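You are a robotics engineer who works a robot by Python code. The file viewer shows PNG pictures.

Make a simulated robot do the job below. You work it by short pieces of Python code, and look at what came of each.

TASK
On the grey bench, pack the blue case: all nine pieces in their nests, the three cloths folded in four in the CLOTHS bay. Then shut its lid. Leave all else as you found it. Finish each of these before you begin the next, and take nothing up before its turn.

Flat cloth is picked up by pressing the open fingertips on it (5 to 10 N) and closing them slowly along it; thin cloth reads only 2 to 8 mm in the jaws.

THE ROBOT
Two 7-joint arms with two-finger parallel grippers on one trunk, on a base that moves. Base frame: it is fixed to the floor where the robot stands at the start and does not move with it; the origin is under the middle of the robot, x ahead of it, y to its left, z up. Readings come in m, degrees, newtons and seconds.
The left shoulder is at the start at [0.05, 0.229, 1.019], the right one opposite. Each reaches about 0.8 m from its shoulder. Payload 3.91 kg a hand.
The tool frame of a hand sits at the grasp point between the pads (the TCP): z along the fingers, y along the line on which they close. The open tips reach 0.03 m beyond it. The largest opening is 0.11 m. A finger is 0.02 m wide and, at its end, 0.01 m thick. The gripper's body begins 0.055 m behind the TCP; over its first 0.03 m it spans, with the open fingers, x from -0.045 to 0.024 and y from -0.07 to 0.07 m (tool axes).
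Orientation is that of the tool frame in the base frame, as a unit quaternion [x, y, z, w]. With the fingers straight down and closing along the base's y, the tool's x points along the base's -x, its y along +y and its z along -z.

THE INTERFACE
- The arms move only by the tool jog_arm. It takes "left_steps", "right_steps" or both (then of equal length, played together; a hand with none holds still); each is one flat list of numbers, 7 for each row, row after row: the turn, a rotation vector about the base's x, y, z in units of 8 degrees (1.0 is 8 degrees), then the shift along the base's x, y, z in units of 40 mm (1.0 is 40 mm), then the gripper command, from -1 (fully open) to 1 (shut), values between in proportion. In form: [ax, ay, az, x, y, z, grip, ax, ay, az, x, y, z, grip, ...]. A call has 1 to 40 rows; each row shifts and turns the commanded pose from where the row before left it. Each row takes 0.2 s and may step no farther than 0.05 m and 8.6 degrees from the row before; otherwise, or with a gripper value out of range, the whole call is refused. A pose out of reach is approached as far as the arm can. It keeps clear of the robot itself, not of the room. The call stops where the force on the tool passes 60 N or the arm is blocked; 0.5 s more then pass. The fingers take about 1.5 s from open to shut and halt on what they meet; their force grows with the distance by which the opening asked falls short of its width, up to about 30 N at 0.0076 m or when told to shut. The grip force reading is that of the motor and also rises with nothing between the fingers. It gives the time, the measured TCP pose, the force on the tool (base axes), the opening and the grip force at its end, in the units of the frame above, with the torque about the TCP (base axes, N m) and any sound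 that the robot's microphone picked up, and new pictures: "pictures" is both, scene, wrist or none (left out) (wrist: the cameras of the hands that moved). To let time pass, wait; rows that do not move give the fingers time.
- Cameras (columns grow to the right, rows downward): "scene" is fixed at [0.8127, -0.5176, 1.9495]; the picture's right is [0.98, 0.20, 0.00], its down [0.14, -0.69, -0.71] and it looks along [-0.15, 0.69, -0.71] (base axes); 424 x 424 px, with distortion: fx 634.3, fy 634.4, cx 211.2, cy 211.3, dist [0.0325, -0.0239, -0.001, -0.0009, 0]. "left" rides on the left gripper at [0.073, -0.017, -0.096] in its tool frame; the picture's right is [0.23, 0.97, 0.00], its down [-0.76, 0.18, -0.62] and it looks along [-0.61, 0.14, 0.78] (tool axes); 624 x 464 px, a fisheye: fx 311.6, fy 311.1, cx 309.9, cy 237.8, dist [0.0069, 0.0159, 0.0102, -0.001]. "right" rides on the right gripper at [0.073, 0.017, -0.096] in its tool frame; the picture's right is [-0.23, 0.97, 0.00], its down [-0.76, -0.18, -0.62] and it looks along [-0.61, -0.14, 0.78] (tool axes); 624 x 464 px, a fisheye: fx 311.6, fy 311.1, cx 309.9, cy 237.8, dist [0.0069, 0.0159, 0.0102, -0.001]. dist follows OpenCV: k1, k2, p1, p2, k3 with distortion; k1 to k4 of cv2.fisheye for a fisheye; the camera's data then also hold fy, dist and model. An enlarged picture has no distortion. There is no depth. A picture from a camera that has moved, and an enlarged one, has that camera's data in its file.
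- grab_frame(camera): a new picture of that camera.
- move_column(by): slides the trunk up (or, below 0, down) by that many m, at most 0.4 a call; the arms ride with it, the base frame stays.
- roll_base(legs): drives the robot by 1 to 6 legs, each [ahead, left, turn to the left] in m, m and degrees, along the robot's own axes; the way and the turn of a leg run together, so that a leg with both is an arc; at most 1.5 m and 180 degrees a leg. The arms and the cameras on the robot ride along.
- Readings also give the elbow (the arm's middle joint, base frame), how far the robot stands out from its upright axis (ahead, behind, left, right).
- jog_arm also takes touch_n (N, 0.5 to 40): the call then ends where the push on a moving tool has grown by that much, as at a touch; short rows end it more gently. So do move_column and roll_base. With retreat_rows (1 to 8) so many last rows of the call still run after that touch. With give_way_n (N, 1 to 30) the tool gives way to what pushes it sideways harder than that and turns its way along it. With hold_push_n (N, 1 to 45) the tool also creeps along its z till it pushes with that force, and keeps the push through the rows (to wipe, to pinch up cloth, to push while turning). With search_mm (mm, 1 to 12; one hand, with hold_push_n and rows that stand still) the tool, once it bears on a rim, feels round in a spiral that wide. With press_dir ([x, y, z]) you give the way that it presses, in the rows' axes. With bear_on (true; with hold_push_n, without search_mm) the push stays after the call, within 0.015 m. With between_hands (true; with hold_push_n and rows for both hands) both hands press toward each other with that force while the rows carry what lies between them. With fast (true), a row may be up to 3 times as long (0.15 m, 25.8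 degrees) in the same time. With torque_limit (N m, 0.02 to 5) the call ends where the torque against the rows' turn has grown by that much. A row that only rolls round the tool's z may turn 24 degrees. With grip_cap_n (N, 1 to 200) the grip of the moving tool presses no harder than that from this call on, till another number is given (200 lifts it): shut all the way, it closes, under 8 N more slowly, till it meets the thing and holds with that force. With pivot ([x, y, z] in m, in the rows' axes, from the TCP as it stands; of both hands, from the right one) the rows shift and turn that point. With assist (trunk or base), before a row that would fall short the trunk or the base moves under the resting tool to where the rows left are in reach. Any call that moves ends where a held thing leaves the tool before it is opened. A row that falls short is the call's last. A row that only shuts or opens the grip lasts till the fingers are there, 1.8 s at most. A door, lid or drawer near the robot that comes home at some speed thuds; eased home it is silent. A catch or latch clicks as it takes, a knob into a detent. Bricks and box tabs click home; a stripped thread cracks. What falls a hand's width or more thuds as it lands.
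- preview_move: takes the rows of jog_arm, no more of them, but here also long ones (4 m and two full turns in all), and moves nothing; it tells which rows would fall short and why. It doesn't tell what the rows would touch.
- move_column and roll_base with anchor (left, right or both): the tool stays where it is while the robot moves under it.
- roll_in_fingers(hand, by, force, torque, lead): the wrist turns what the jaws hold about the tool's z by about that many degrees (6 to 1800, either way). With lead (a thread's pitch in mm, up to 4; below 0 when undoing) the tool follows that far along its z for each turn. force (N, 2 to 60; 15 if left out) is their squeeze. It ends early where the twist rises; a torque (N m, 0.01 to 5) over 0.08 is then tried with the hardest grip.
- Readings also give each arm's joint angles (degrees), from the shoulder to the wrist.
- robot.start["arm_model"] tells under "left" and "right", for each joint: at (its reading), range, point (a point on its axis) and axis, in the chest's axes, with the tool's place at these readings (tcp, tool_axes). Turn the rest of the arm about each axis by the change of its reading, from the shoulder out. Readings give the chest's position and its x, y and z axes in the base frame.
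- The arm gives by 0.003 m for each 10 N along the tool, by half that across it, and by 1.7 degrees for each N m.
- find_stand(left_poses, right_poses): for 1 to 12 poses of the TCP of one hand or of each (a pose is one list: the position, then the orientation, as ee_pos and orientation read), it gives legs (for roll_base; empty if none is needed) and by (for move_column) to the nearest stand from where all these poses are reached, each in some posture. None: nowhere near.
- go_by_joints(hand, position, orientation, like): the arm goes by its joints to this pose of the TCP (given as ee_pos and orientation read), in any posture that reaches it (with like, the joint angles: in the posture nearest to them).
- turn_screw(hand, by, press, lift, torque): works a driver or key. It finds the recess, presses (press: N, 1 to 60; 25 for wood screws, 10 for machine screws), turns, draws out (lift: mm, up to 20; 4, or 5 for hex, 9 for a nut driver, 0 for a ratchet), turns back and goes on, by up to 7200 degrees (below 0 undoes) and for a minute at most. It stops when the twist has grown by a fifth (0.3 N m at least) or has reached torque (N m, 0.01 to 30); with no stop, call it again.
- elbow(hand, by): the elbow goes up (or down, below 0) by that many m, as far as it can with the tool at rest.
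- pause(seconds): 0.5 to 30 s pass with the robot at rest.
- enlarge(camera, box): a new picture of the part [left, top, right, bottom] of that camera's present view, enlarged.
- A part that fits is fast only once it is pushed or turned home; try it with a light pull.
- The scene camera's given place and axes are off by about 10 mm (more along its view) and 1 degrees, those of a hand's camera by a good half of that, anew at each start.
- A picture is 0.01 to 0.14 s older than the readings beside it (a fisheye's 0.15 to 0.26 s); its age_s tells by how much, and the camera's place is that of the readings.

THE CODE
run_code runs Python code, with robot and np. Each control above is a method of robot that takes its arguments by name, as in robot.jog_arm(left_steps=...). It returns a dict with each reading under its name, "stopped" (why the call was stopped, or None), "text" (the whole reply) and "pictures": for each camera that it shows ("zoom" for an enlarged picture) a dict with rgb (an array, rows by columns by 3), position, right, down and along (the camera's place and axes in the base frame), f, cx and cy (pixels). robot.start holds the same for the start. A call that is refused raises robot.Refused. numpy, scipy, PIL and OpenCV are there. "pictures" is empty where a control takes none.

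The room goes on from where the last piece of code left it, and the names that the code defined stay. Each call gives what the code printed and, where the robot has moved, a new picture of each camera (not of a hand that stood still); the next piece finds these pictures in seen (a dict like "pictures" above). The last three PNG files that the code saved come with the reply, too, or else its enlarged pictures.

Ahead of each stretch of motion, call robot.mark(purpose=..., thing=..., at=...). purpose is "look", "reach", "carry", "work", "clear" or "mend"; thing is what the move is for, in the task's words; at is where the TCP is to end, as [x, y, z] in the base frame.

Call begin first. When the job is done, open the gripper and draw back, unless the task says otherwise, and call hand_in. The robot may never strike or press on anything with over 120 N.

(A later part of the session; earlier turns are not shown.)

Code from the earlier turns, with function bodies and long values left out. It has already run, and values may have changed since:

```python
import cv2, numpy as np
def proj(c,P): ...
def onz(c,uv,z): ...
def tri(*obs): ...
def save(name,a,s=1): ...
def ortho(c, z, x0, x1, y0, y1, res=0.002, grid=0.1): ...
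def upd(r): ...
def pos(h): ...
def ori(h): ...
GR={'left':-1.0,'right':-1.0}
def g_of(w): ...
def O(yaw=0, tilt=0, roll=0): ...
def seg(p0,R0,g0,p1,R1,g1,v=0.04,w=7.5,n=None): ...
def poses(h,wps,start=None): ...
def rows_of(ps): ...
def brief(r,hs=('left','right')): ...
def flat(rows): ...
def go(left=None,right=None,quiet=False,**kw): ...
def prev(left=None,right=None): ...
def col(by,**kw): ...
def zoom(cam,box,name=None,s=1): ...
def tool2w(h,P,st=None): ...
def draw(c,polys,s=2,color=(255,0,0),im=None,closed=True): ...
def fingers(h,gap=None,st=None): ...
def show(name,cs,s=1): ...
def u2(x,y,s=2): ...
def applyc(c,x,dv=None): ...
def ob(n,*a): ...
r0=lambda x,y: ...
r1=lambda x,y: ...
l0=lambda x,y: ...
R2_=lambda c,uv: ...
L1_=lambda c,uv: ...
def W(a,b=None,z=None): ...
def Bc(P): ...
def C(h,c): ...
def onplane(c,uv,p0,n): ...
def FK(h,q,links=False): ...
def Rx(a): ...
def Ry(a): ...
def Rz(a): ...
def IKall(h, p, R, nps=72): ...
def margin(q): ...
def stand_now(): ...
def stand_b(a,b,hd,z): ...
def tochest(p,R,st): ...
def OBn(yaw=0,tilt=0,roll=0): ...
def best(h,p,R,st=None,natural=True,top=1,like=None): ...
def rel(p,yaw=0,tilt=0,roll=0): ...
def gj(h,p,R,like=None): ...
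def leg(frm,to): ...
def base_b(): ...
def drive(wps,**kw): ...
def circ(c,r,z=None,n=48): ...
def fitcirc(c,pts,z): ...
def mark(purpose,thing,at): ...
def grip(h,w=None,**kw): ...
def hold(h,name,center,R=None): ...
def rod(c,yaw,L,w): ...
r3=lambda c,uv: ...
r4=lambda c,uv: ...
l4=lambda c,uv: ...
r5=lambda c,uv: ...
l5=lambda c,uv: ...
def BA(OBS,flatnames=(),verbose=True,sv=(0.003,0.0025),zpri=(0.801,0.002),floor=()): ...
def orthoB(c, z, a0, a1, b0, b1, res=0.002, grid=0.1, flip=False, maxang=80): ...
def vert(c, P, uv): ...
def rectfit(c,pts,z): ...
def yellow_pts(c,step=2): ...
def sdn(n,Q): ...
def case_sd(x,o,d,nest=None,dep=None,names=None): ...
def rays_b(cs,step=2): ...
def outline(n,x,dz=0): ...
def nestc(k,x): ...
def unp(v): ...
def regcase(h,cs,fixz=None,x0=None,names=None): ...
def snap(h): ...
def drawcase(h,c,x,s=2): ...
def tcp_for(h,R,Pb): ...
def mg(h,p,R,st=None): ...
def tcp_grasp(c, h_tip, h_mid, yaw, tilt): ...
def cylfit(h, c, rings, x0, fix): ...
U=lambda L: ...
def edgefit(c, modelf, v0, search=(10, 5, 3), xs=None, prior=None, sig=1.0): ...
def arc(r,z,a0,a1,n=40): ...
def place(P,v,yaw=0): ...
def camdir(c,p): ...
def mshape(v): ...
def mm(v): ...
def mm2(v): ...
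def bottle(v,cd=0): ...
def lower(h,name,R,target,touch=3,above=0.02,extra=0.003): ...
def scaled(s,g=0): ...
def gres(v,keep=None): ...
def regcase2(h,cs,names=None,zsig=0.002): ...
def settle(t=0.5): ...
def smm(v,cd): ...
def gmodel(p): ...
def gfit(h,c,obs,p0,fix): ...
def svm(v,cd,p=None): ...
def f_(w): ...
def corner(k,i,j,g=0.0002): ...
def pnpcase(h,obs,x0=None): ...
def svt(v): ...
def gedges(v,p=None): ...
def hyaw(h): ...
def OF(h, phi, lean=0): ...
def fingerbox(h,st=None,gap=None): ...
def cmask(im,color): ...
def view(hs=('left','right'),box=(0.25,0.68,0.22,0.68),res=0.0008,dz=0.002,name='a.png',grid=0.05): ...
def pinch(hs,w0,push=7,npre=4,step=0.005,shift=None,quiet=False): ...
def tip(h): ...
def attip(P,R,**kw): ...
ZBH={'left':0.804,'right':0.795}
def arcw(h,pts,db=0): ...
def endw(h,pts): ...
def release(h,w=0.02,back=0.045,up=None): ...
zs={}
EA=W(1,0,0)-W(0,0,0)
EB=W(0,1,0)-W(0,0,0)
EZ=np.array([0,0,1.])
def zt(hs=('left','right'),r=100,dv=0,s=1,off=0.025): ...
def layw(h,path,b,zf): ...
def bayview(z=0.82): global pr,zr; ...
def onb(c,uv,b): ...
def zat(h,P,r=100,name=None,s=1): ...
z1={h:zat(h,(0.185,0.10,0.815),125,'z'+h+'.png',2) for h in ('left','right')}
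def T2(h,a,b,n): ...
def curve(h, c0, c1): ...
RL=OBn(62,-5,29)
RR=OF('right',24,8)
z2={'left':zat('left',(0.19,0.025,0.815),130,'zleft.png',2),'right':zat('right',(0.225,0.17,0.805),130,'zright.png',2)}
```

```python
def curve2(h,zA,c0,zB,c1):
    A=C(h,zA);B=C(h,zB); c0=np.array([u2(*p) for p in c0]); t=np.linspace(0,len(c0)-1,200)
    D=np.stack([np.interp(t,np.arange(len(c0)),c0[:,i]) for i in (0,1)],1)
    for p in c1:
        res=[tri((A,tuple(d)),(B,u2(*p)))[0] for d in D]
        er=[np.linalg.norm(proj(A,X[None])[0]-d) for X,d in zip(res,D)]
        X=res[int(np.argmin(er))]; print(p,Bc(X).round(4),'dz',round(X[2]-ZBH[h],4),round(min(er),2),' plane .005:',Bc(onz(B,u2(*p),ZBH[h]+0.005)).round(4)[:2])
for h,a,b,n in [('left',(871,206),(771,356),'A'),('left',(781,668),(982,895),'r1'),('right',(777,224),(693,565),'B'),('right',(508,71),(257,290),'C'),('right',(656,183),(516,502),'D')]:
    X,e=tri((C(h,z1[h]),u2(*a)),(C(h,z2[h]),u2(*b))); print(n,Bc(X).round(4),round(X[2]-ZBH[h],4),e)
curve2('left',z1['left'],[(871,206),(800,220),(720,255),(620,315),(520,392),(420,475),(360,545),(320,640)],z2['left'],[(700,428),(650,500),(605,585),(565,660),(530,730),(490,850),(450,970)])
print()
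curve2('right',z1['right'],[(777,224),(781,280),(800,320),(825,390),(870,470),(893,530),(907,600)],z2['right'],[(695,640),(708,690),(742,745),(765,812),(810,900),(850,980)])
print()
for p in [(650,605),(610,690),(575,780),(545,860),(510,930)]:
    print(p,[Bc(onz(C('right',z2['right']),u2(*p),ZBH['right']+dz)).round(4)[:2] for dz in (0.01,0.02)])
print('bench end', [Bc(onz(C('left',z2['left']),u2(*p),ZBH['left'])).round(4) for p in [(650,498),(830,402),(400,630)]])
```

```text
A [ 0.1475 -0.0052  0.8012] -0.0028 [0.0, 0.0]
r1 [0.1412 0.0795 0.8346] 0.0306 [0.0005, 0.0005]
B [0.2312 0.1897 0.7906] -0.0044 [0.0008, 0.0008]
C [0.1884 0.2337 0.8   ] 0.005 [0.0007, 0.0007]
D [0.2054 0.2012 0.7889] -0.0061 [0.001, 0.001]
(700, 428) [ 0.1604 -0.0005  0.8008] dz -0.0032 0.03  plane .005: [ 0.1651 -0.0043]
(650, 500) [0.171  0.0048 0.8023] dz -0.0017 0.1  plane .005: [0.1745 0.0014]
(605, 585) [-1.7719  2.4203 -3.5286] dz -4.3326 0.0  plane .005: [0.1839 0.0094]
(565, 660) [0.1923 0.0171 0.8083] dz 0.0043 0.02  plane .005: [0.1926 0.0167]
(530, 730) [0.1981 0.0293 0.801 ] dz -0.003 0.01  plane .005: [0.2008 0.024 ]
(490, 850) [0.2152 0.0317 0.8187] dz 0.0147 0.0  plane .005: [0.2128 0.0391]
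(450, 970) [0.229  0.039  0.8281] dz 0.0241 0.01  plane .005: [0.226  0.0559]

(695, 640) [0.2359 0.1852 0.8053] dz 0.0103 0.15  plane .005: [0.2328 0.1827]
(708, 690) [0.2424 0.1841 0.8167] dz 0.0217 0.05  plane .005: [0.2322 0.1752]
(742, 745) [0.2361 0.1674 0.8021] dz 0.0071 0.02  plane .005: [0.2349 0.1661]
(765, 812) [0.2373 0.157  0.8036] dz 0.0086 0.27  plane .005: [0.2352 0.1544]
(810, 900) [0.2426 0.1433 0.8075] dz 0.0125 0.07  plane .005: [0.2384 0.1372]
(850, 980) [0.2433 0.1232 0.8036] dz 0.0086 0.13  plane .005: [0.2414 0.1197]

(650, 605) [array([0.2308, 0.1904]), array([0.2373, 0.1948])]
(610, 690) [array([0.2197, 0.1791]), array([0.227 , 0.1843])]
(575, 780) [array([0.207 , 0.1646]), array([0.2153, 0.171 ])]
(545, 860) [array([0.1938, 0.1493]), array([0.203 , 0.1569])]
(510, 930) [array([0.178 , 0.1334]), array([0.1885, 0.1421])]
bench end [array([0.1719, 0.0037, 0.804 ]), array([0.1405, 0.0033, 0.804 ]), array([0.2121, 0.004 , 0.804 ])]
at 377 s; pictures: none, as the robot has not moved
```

```python
BM=np.array([EA,EB,EZ])
def yfar(R):
    y=BM@R.apply([0,1,0]); return y if y[2]>0 else -y
def nearpose(N,R,w,**kw): return attip(np.array(N,float)+yfar(R)*w/2,R,w=w,**kw)
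print(yfar(RL),yfar(RR))
NL=(0.196,0.0115); NR=(0.2445,0.153)
zL=BM@RL.apply([0,0,1]); zR=BM@RR.apply([0,0,1])
mark('reach','red cloth',W(0.225,0.09,0.835))
r=go(left=[nearpose([NL[0]+0.002,NL[1],ZBH['left']+0.012],RL,0.036,v=0.015)],right=[nearpose([NR[0]+0.002,NR[1],ZBH['right']+0.012],RR,0.034,v=0.015)])
r=go(left=[nearpose([*NL,ZBH['left']-0.006],RL,0.036,v=0.004)],touch_n=2.5); print(tip('left')-yfar(RL)*0.018)
r=go(right=[nearpose([*NR,ZBH['right']-0.006],RR,0.034,v=0.004)],touch_n=2.5); print(tip('right')-yfar(RR)*0.017)
zt(r=110)
```

```text
[-0.7524  0.4479  0.483 ] [-0.9135  0.0566  0.4028]
t 378.5 stopped: None
  left p [0.7303, -0.4918, 0.8511] q [-0.415, 0.873, 0.208, -0.147] F [0.2, -0.3, 0.3] T [0.04, -0.03, -0.01] gap 0.0365 gf 0.1 
     j [79.7, 9.9, -95.8, 35.3, 86.1, -48.1, -91.5] elb [1.0612, -0.692, 1.0819]
  right p [0.7994, -0.3585, 0.8411] q [0.755, 0.618, -0.188, -0.114] F [0.5, -0.1, 0.3] T [0.02, 0.02, 0.0] gap 0.0336 gf 0.0 
     j [72.1, 1.7, -77.0, 41.6, 58.8, -61.1, -46.5] elb [1.15, -0.2179, 1.0479]
  | left joints allow a turn about the tool's z of: [80.0, -260.0]
  | right joints allow a turn about the tool's z of: [230.0, -130.0]
  | stops so far: 1
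t 379.7 stopped: stopped in row 4 (left hand): the force on the tool changed by as much as was asked; the commanded pose now lies on the row's line, as far along as the tool got
  left p [0.7293, -0.4914, 0.8447] q [-0.415, 0.873, 0.208, -0.147] F [0.4, -0.3, 1.4] T [-0.03, -0.1, 0.01] gap 0.0365 gf 0.2 
     j [78.8, 8.9, -95.1, 33.2, 86.1, -47.7, -92.9] elb [1.0628, -0.687, 1.078]
  | left joints allow a turn about the tool's z of: [80.0, -260.0]
  | stops so far: 1
  | stopped in row 4 (left hand): the force on the tool changed by as much as was asked; the commanded pose now lies on the row's line, as far along as the tool got
[0.1969 0.0117 0.8099]
t 381.0 stopped: stopped in row 4 (right hand): the force on the tool changed by as much as was asked; the commanded pose now lies on the row's line, as far along as the tool got
  right p [0.7989, -0.3586, 0.8336] q [0.755, 0.618, -0.187, -0.115] F [0.2, 0.0, 0.5] T [0.0, -0.01, 0.01] gap 0.0336 gf 0.0 
     j [71.5, 1.1, -76.9, 40.1, 58.6, -60.3, -47.2] elb [1.15, -0.222, 1.0451]
  | right joints allow a turn about the tool's z of: [230.0, -120.0]
  | stops so far: 1
  | stopped in row 4 (right hand): the force on the tool changed by as much as was asked; the commanded pose now lies on the row's line, as far along as the tool got
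[0.2465 0.1527 0.7996]
at 381 s; pictures: scene, right, left, zleft.png, zright.png
```

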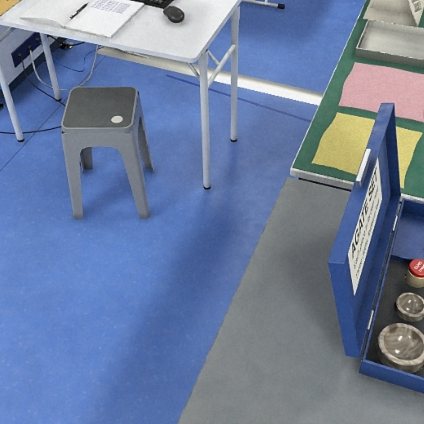

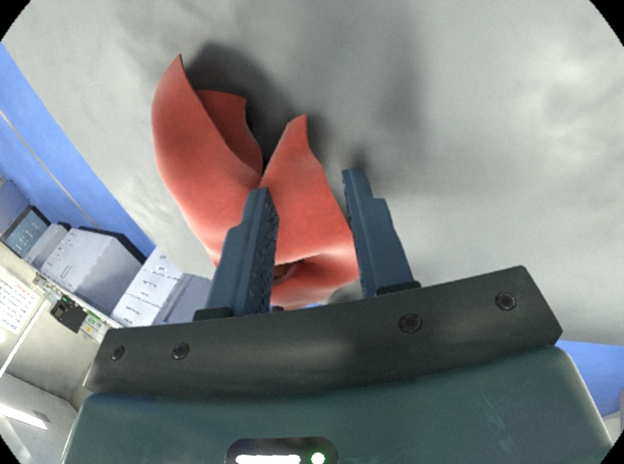

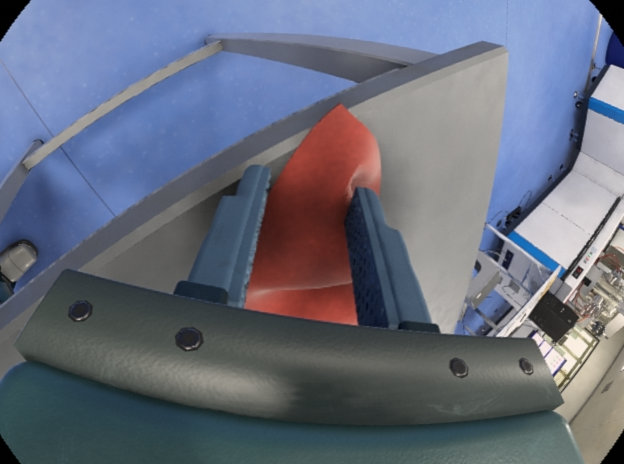

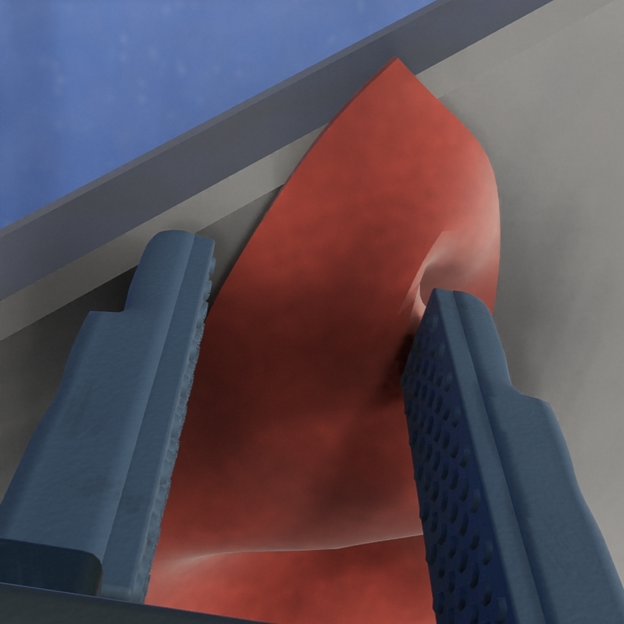

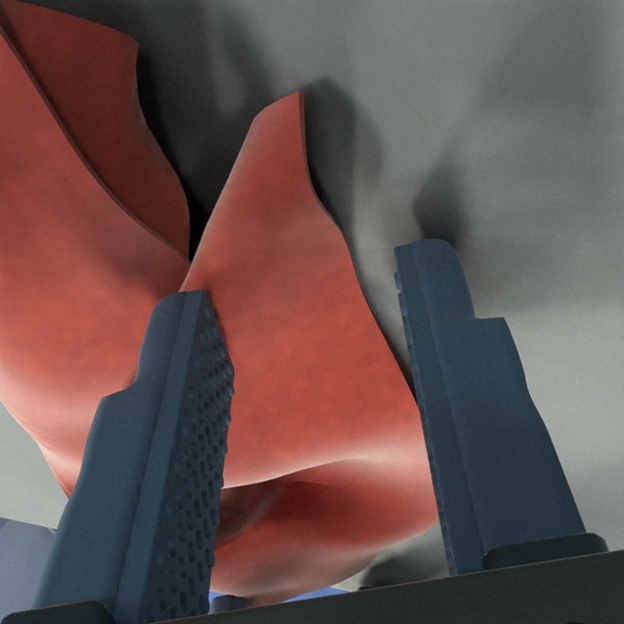

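```python
def scoop(spec,f=0.75,n=9,extra=0.0005):
    a={}
    for h,(R,w0) in spec.items():
        y=yfar(R); rows=[]; ws=np.linspace(w0,0.003,n+1)
        for i in range(n):
            dw=ws[i]-ws[i+1]
            d=np.array([y[0]*(f-0.5)*dw,y[1]*(f-0.5)*dw,-y[2]*dw/2-extra/n])
            rows.append([0,0,0,*((d@BM)/0.04),g_of(ws[i+1] if ws[i+1]>0.009 else 0)])
        rows+=[[0,0,0,0,0,0,1.0]]*2
        a[h+'_steps']=flat(rows);GR[h]=1.0
    r=upd(robot.jog_arm(**a));brief(r,tuple(spec));return r
mark('reach','red cloth',W(0.215,0.09,0.83))
r=scoop({'left':(RL,0.036),'right':(RR,0.034)})
print(tip('left'),tip('right'))
zt(r=110)
```

```text
t 383.3 stopped: None
  left p [0.7243, -0.4871, 0.8376] q [-0.415, 0.873, 0.208, -0.147] F [0.3, -0.5, 2.2] T [0.02, -0.02, 0.02] gap 0.0021 gf 3.5 
     j [77.6, 5.2, -93.5, 26.1, 87.5, -47.3, -97.4] elb [1.0659, -0.667, 1.0711]
  right p [0.7916, -0.3564, 0.8277] q [0.755, 0.618, -0.188, -0.114] F [0.5, -0.1, 1.0] T [0.03, 0.01, 0.0] gap 0.0 gf 0.0 
     j [71.5, -1.5, -76.1, 34.1, 59.5, -58.5, -50.7] elb [1.148, -0.2359, 1.0461]
  | left joints allow a turn about the tool's z of: [70.0, -270.0]
  | right joints allow a turn about the tool's z of: [230.0, -120.0]
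  | stops so far: 1
[0.1777 0.0231 0.8115] [0.2234 0.1545 0.8006]
at 383 s; pictures: scene, right, left, zleft.png, zright.png
```

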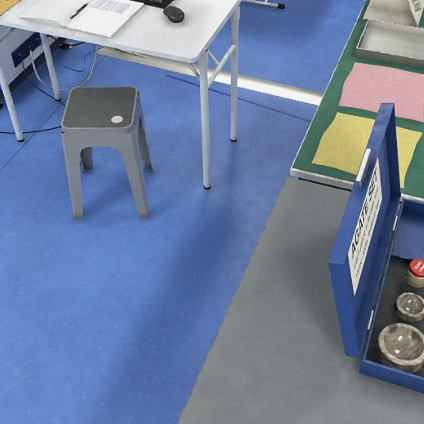

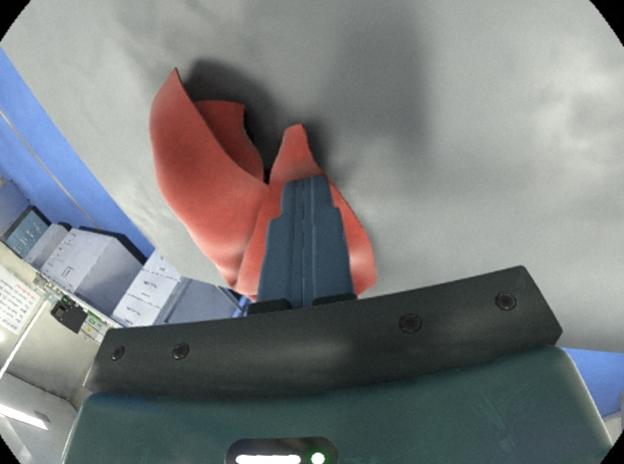

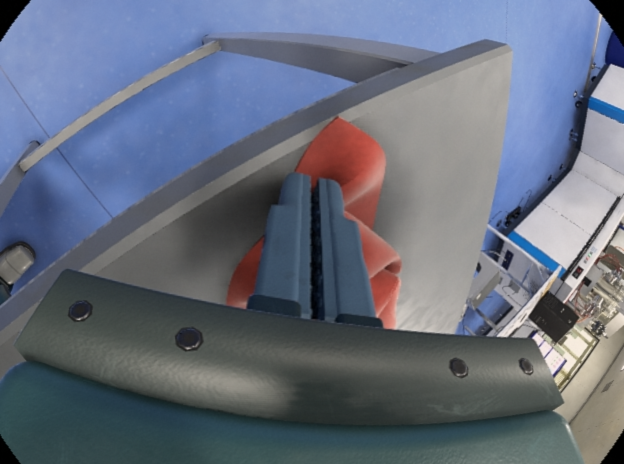

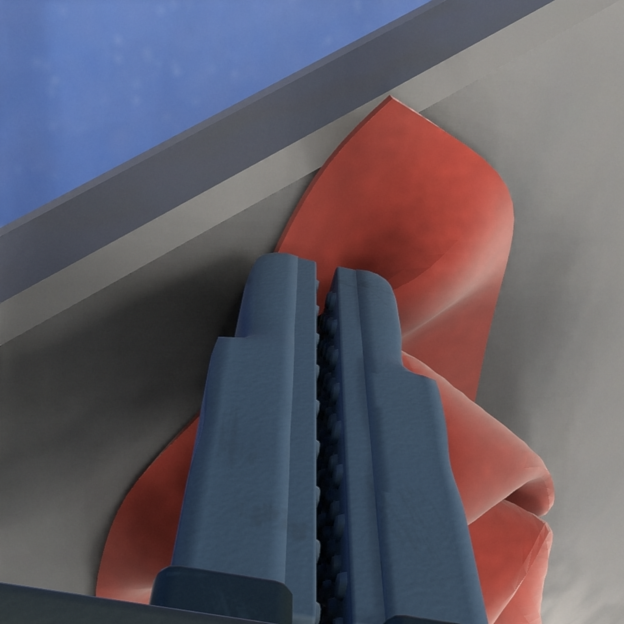

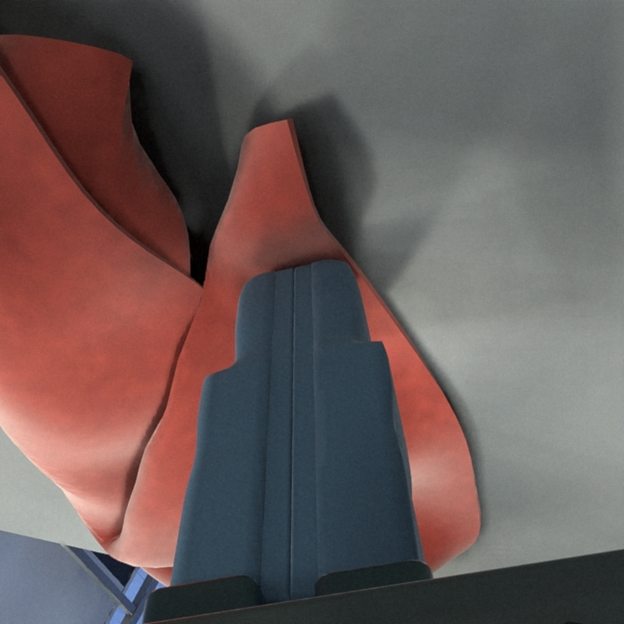

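```python
mark('mend','red cloth',W(0.22,0.09,0.87))
r=go(left=[attip([0.19,0.023,0.845],RL,v=0.012),dict(n=2)],right=[attip([0.245,0.165,0.84],RR,v=0.015,w=0.034),dict(n=2)])
zt(r=130)
```

```text
t 385.0 stopped: None
  left p [0.7359, -0.489, 0.8699] q [-0.415, 0.873, 0.208, -0.148] F [0.3, 0.0, 0.2] T [-0.01, -0.02, 0.02] gap 0.0019 gf 3.6 
     j [81.5, 12.3, -95.3, 41.2, 83.5, -50.0, -87.4] elb [1.0591, -0.705, 1.0921]
  right p [0.8144, -0.35, 0.8669] q [0.755, 0.618, -0.185, -0.113] F [0.2, -0.1, 0.2] T [0.01, 0.01, 0.0] gap 0.034 gf 0.1 
     j [72.9, 7.3, -76.0, 52.6, 57.9, -66.4, -42.4] elb [1.1539, -0.189, 1.053]
  | left joints allow a turn about the tool's z of: [80.0, -260.0]
  | right joints allow a turn about the tool's z of: [240.0, -130.0]
  | stops so far: 1
at 385 s; pictures: scene, right, left, zleft.png, zright.png
```

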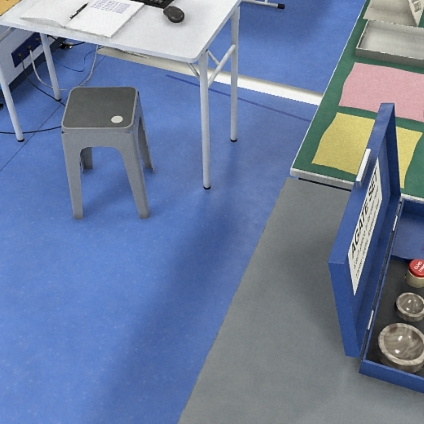

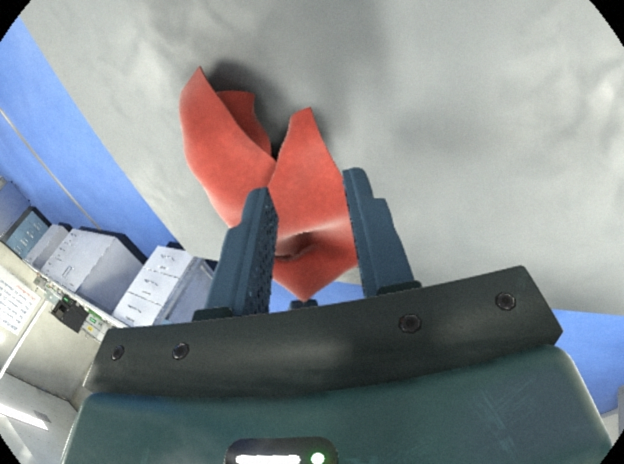

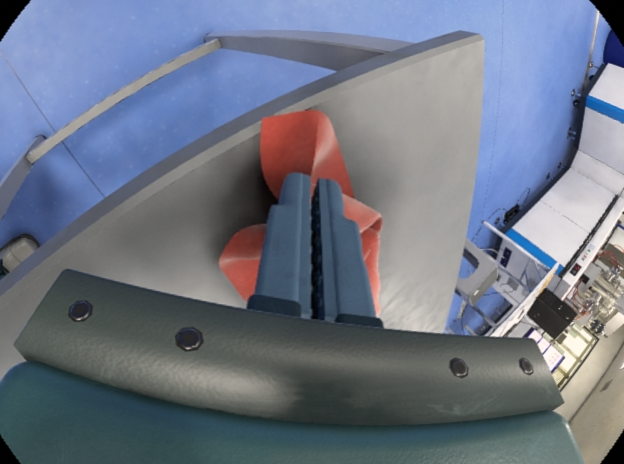

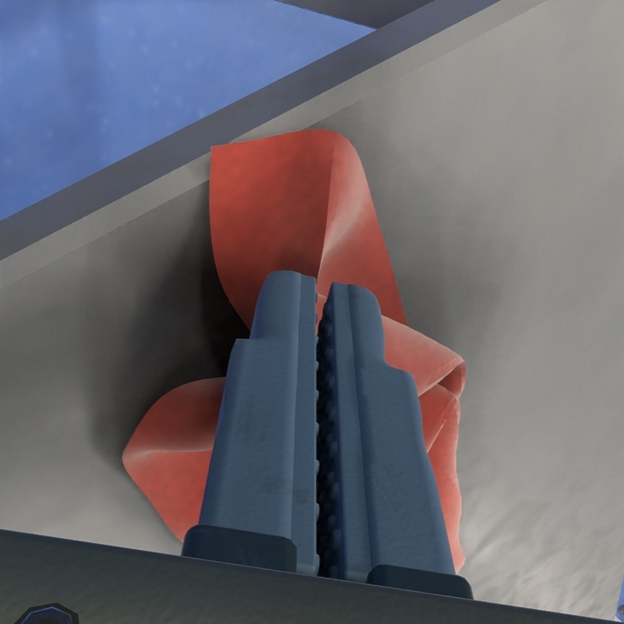

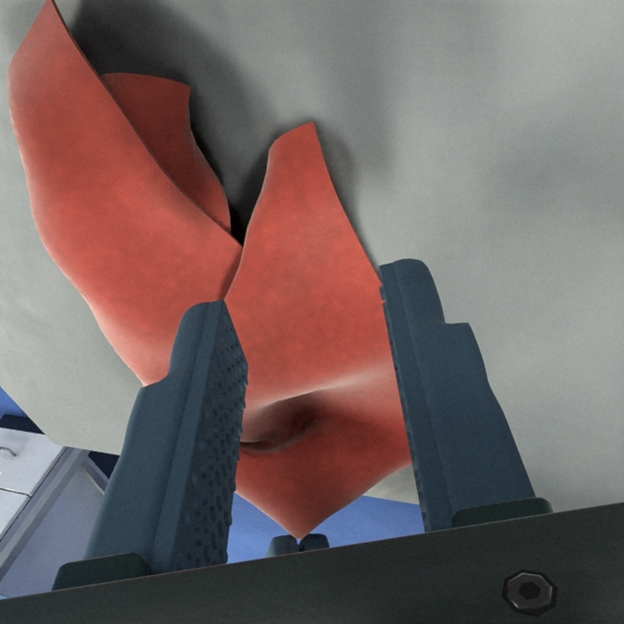

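```python
c=C('right',zs['right'])
for p in [(315,123),(330,175),(345,215),(380,288),(270,142),(258,200),(245,245),(226,300)]:
    print(p,[Bc(onz(c,p,ZBH['right']+dz)).round(4)[:2] for dz in (0.003,0.012)])
for yaw,tl in [(180,25),(180,28),(190,25),(195,22),(195,25),(200,25)]:
    R=OBn(yaw,tl); print(yaw,tl,mg('right',Bc(attip([0.222,0.15,0.80],R)['p']),R))
RL2=OBn(75,8,30)
print(mg('left',Bc(attip([0.19,0.023,0.845],RL2)['p']),RL2))
RR2=OBn(190,25)
prev(left=[attip([0.19,0.023,0.845],RL2)],right=[attip([0.235,0.165,0.84],RR2),attip([0.22,0.15,0.803],RR2)])
```

```text
(315, 123) [array([0.2374, 0.1915]), array([0.2421, 0.1956])]
(330, 175) [array([0.2375, 0.1776]), array([0.2422, 0.1826])]
(345, 215) [array([0.2386, 0.1657]), array([0.2432, 0.1714])]
(380, 288) [array([0.2433, 0.1407]), array([0.2476, 0.1481])]
(270, 142) [array([0.2235, 0.188 ]), array([0.2291, 0.1923])]
(258, 200) [array([0.2136, 0.1718]), array([0.2198, 0.1772])]
(245, 245) [array([0.2032, 0.157 ]), array([0.2101, 0.1633])]
(226, 300) [array([0.1865, 0.1351]), array([0.1946, 0.1428])]
180 25 12
180 28 16
190 25 16
195 22 None
195 25 17
200 25 18
32
13 rows: every row is in reach
at 385 s; pictures: scene
```

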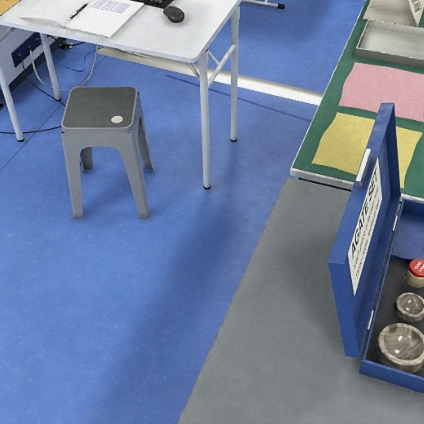

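```python
RR2=OBn(186,26)
mark('mend','red cloth',W(0.235,0.155,0.827))
r=go(left=[attip([0.19,0.023,0.845],RL2,n=6)],right=[attip([0.238,0.16,0.84],RR2,w=0.034),attip([0.227,0.155,0.808],RR2,v=0.015),dict(n=1)])
zt(('right',),r=130)
```

```text
t 388.2 stopped: None
  left p [0.7355, -0.4911, 0.8712] q [-0.535, 0.802, 0.252, -0.083] F [0.5, -0.2, 0.2] T [0.02, -0.01, 0.02] gap 0.0019 gf 2.8 
     j [79.9, 13.7, -90.8, 40.4, 86.9, -49.7, -76.1] elb [1.0599, -0.7122, 1.0851]
  right p [0.7954, -0.3594, 0.8341] q [0.975, -0.033, -0.221, -0.009] F [0.3, -0.1, 0.3] T [0.01, 0.02, 0.0] gap 0.034 gf 0.1 
     j [68.5, -3.5, -66.3, 36.6, 43.4, -65.0, 34.2] elb [1.1519, -0.2461, 1.034]
  | left joints allow a turn about the tool's z of: [90.0, -250.0]
  | right joints allow a turn about the tool's z of: [150.0, -210.0]
  | stops so far: 1
at 388 s; pictures: scene, right, left, zright.png
```

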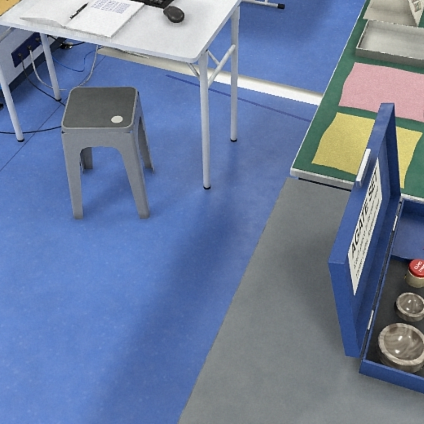

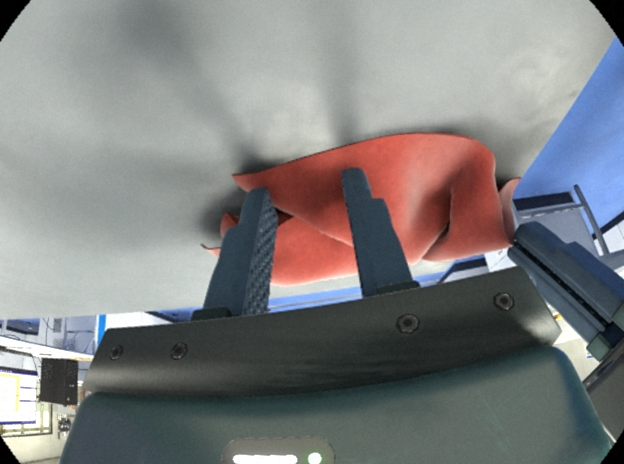

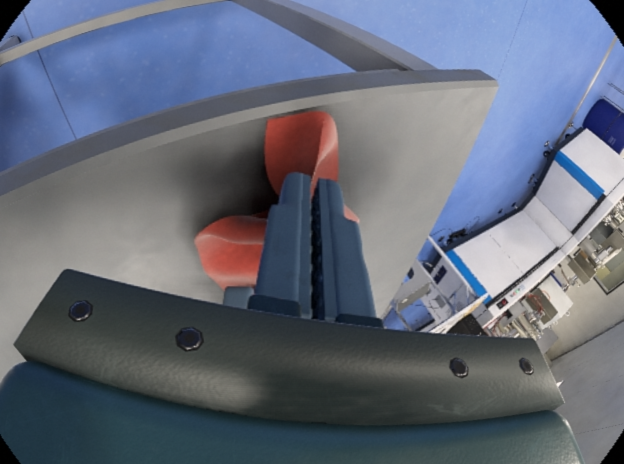

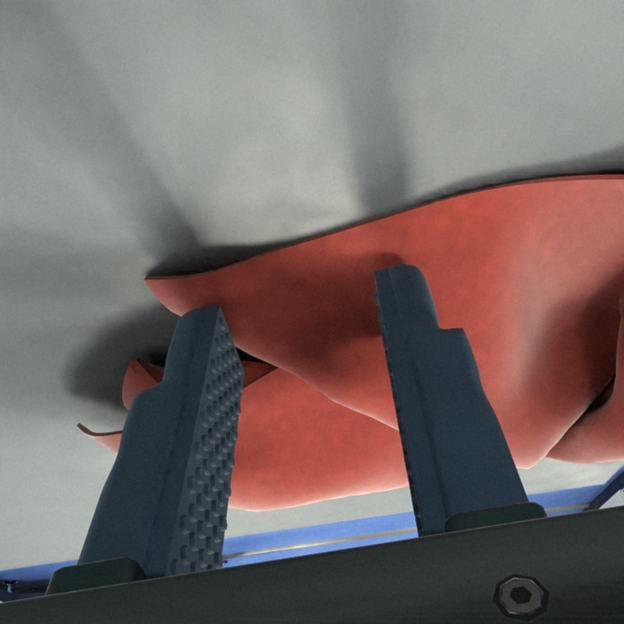

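```python
r=go(right=[attip([0.226,0.151,0.804],RR2,n=1)],quiet=True)
r=pinch(('right',),0.034,push=7,npre=3,step=0.004)
print(tip('right'))
zt(('right',),r=130)
```

```text
t 391.9 stopped: None
  right p [0.7891, -0.3636, 0.827] q [0.973, -0.029, -0.231, -0.008] F [0.6, 0.2, 7.7] T [0.03, 0.05, 0.0] gap 0.0021 gf 28.7 
     j [68.6, -6.0, -66.0, 31.5, 43.0, -61.5, 32.3] elb [1.151, -0.2603, 1.035]
  | right joints allow a turn about the tool's z of: [150.0, -210.0]
  | stops so far: 1
[0.221  0.1495 0.8002]
at 392 s; pictures: scene, right, zright.png
```

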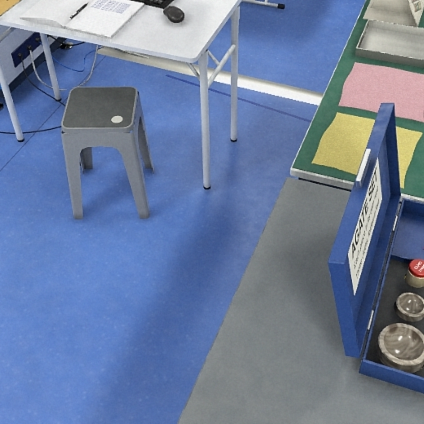

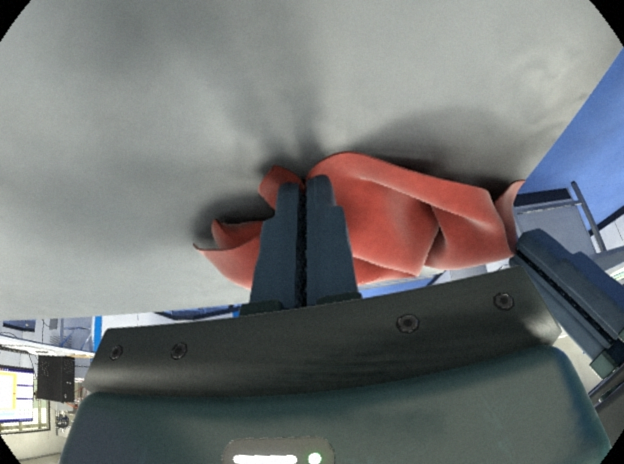

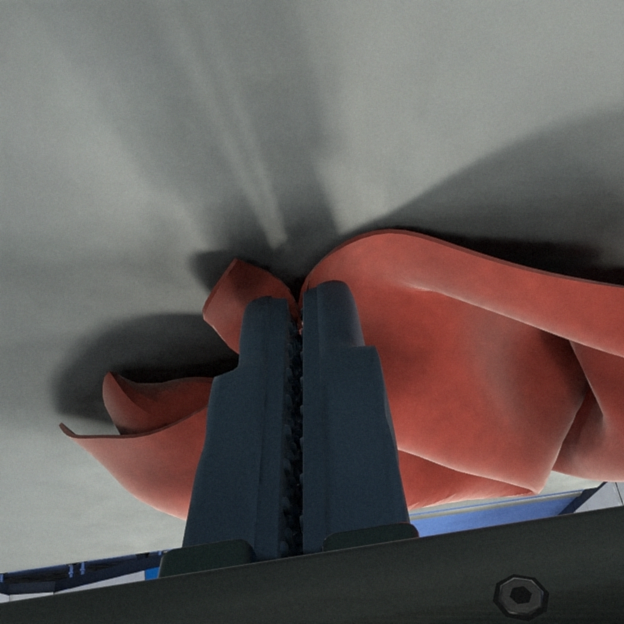

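```python
mark('work','red cloth',W(0.31,0.14,1.10))
RL3=OBn(85,10,25); RR3=OBn(186,22)
r=go(left=[attip([0.21,0.026,0.87],RL2,n=4),attip([0.25,0.05,0.97],RL3,n=5),attip([0.29,0.075,1.075],RL3,n=5),dict(n=3)],
     right=[attip([0.225,0.162,0.855],RR2,n=4),attip([0.255,0.19,0.962],RR3,n=5),attip([0.293,0.218,1.067],RR3,n=5),dict(n=3)])
zt(r=170)
```

```text
t 395.4 stopped: None
  left p [0.8414, -0.4552, 1.1015] q [-0.609, 0.759, 0.223, -0.059] F [0.5, 0.1, 0.2] T [-0.03, 0.0, 0.03] gap 0.0021 gf 3.5 
     j [105.4, 21.5, -90.2, 72.0, 90.8, -75.3, -40.7] elb [1.0692, -0.7551, 1.2171]
  right p [0.8702, -0.3079, 1.0905] q [0.982, -0.036, -0.187, -0.006] F [0.5, 0.1, 0.1] T [-0.01, 0.04, 0.01] gap 0.0021 gf 28.3 
     j [84.9, 12.7, -54.4, 69.8, 56.1, -103.9, 39.1] elb [1.1511, -0.1549, 1.123]
  | left joints allow a turn about the tool's z of: [130.0, -210.0]
  | right joints allow a turn about the tool's z of: [140.0, -210.0]
  | stops so far: 1
at 398 s; pictures: scene, right, left, zleft.png, zright.png
```

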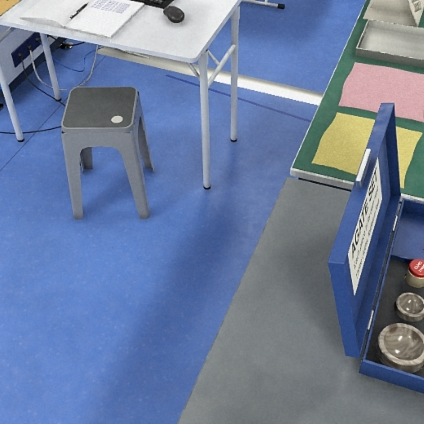

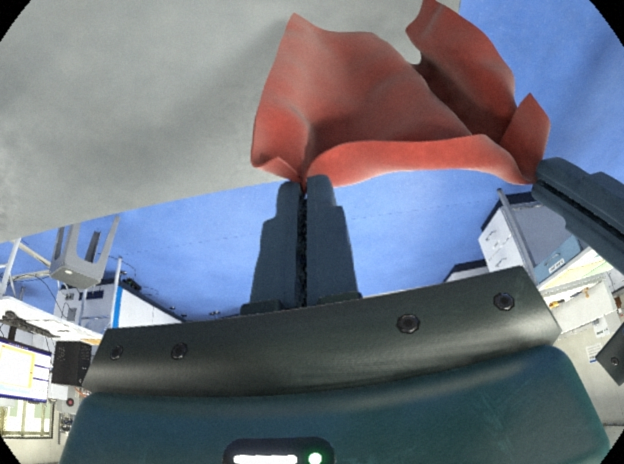

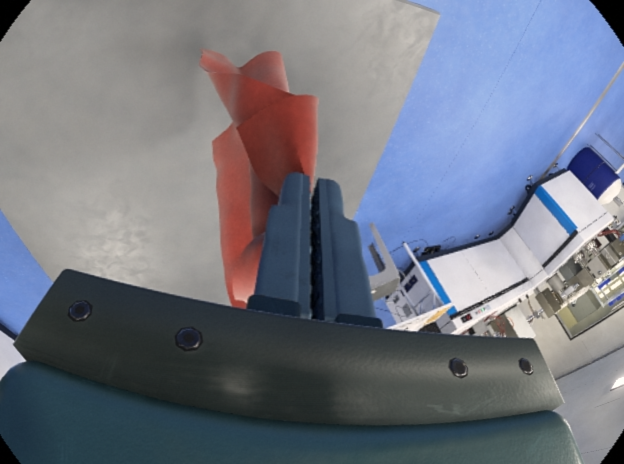

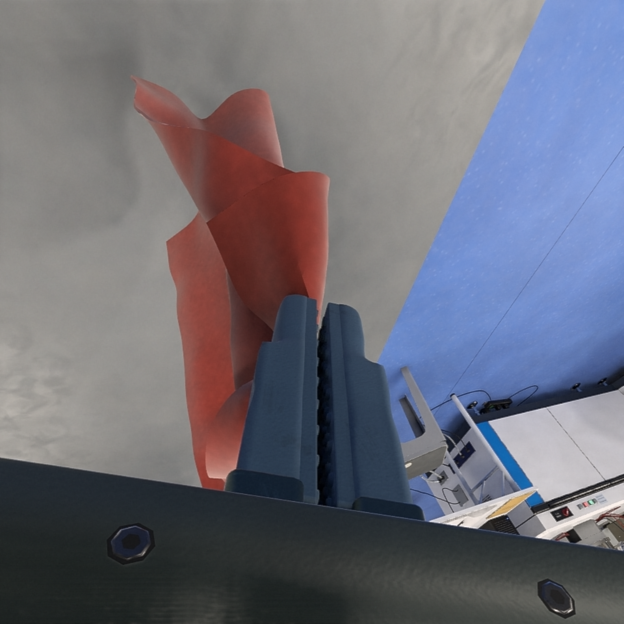

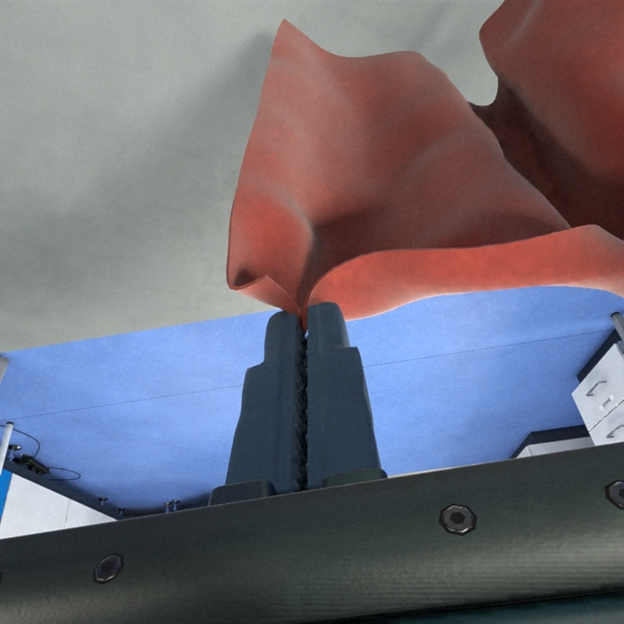

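```python
path=[(0.28,0.245,2),(0.31,0.222,2),(0.345,0.205,2),(0.385,0.175,2),(0.425,0.14,2),(0.465,0.10,2),(0.505,0.062,2),(0.54,0.032,2),(0.56,0.014,2)]
RL4=OBn(88,10,20); RR4=OBn(186,18)
L=[attip([a,0.085,ZBH['left']+dz],RL3 if a<0.4 else RL4,n=n) for a,dz,n in path]
Rr=[attip([a+0.002,0.232,ZBH['right']+dz],RR3 if a<0.4 else RR4,n=n) for a,dz,n in path]
print([mg('left',Bc(w['p']),w['R']) for w in L],[mg('right',Bc(w['p']),w['R']) for w in Rr])
pv=prev(left=L,right=Rr)
if 'every row' in pv['text']:
    mark('work','red cloth',W(0.57,0.155,0.84))
    r=go(left=L+[dict(n=1)],right=Rr+[dict(n=1)])
    cs=view(res=0.0007,box=(0.26,0.66,-0.04,0.36))
```

```text
[43, 46, 47, 41, 36, 27, 20, 15, 13] [41, 41, 41, 42, 36, 28, 21, 16, 14]
18 rows: every row is in reach
t 402.8 stopped: None
  left p [1.1076, -0.4914, 0.845] q [-0.63, 0.752, 0.189, -0.046] F [0.5, -0.3, 1.0] T [0.03, 0.02, 0.02] gap 0.0021 gf 3.2 
     j [83.0, 31.9, -110.3, 130.5, 46.4, -71.7, 18.4] elb [1.0751, -0.81, 1.1001]
  right p [1.1345, -0.3396, 0.8374] q [0.988, -0.031, -0.153, -0.003] F [0.4, -0.1, 0.3] T [0.0, 0.04, 0.02] gap 0.0021 gf 28.7 
     j [46.8, 36.3, -74.1, 130.5, 38.7, -98.5, 76.3] elb [1.281, -0.0599, 0.9649]
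  | left joints allow a turn about the tool's z of: [230.0, -220.0]
  | right joints allow a turn about the tool's z of: [130.0, -300.0]
  | stops so far: 1
at 403 s; pictures: scene, right, left, a.png
```

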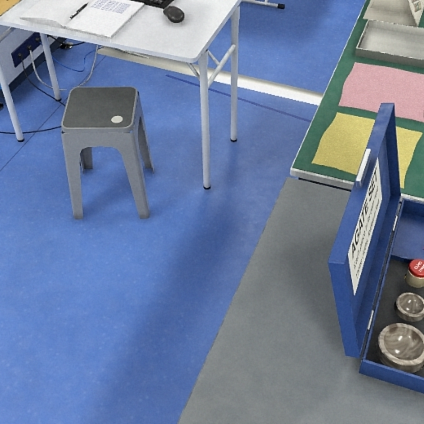

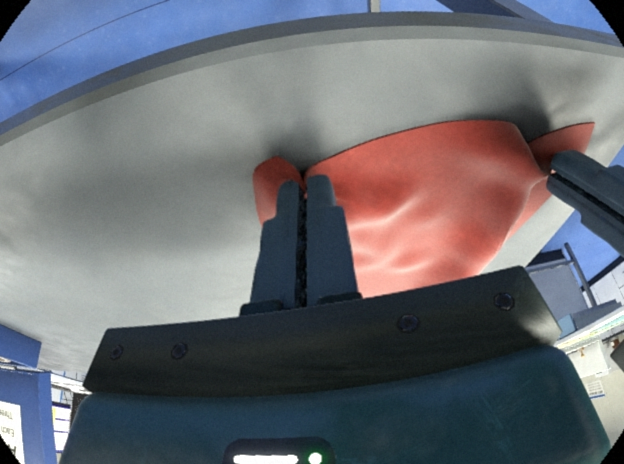

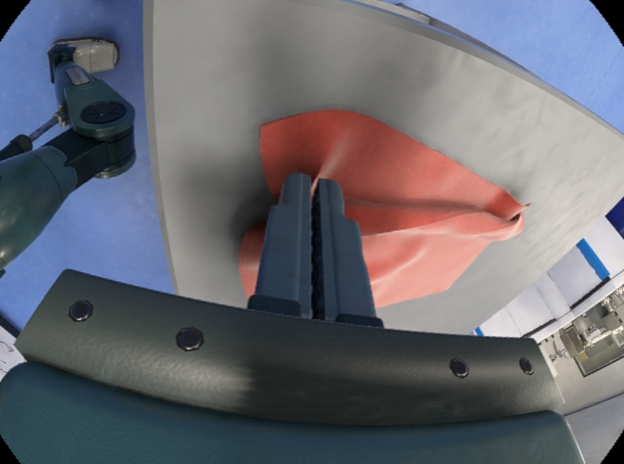

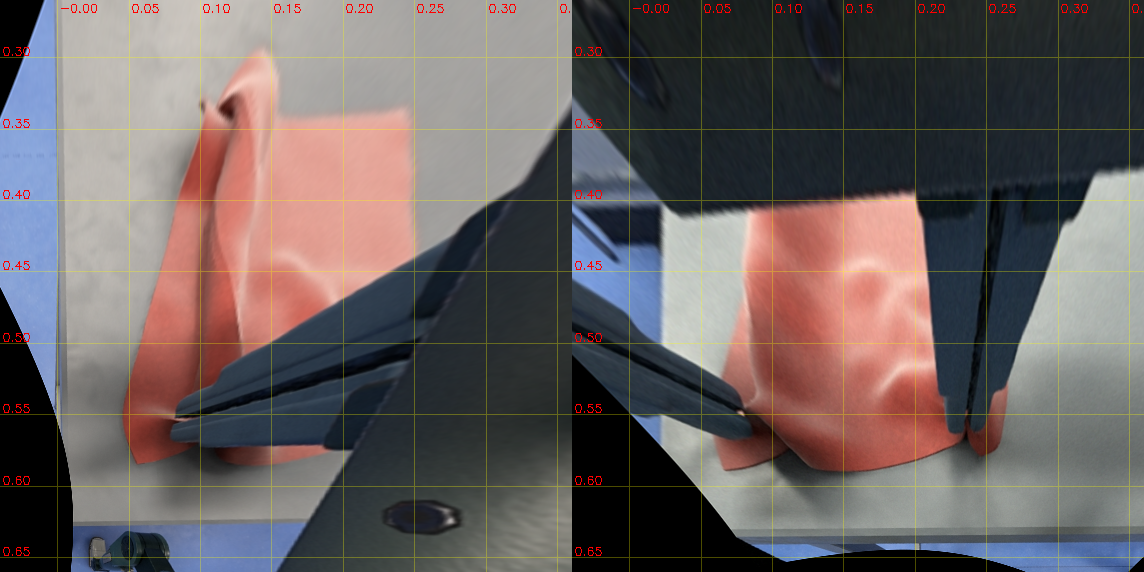

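```python
mark('clear','red cloth',W(0.44,0.16,0.94))
L=[dict(w=0.02,d=EZ*0.003,n=2),dict(n=1),dict(d=EZ*0.04+EA*0.01,n=2),attip([0.43,0.075,0.905],OF('left',0,5),w=0.06),dict(n=2)]
Rr=[dict(w=0.02,n=2),dict(n=1),dict(d=EZ*0.04+EA*0.01,n=2),attip([0.43,0.25,0.897],OF('right',0,5),w=0.06),dict(n=2)]
r=go(left=L,right=Rr)
cs=view(res=0.0007,box=(0.26,0.66,-0.04,0.36))
zl=zat('left',(0.42,0.10,0.81),130,'zl.png',2)
```

```text
t 406.7 stopped: None
  left p [0.9684, -0.4737, 0.9354] q [-0.643, 0.764, 0.027, 0.035] F [0.5, 0.0, 0.3] T [0.0, 0.05, 0.02] gap 0.06 gf 0.0 
     j [93.3, 25.2, -97.1, 90.6, 95.3, -79.7, -25.3] elb [1.062, -0.7729, 1.1531]
  right p [0.9989, -0.2977, 0.9264] q [0.765, 0.643, -0.037, 0.028] F [0.5, -0.1, 0.0] T [0.02, 0.05, -0.01] gap 0.06 gf 0.0 
     j [71.5, 31.6, -69.1, 94.9, 77.5, -97.1, -30.5] elb [1.2101, -0.0701, 1.0592]
  | left joints allow a turn about the tool's z of: [140.0, -200.0]
  | right joints allow a turn about the tool's z of: [210.0, -140.0]
  | stops so far: 1
at 407 s; pictures: scene, right, left, a.png, zl.png
```

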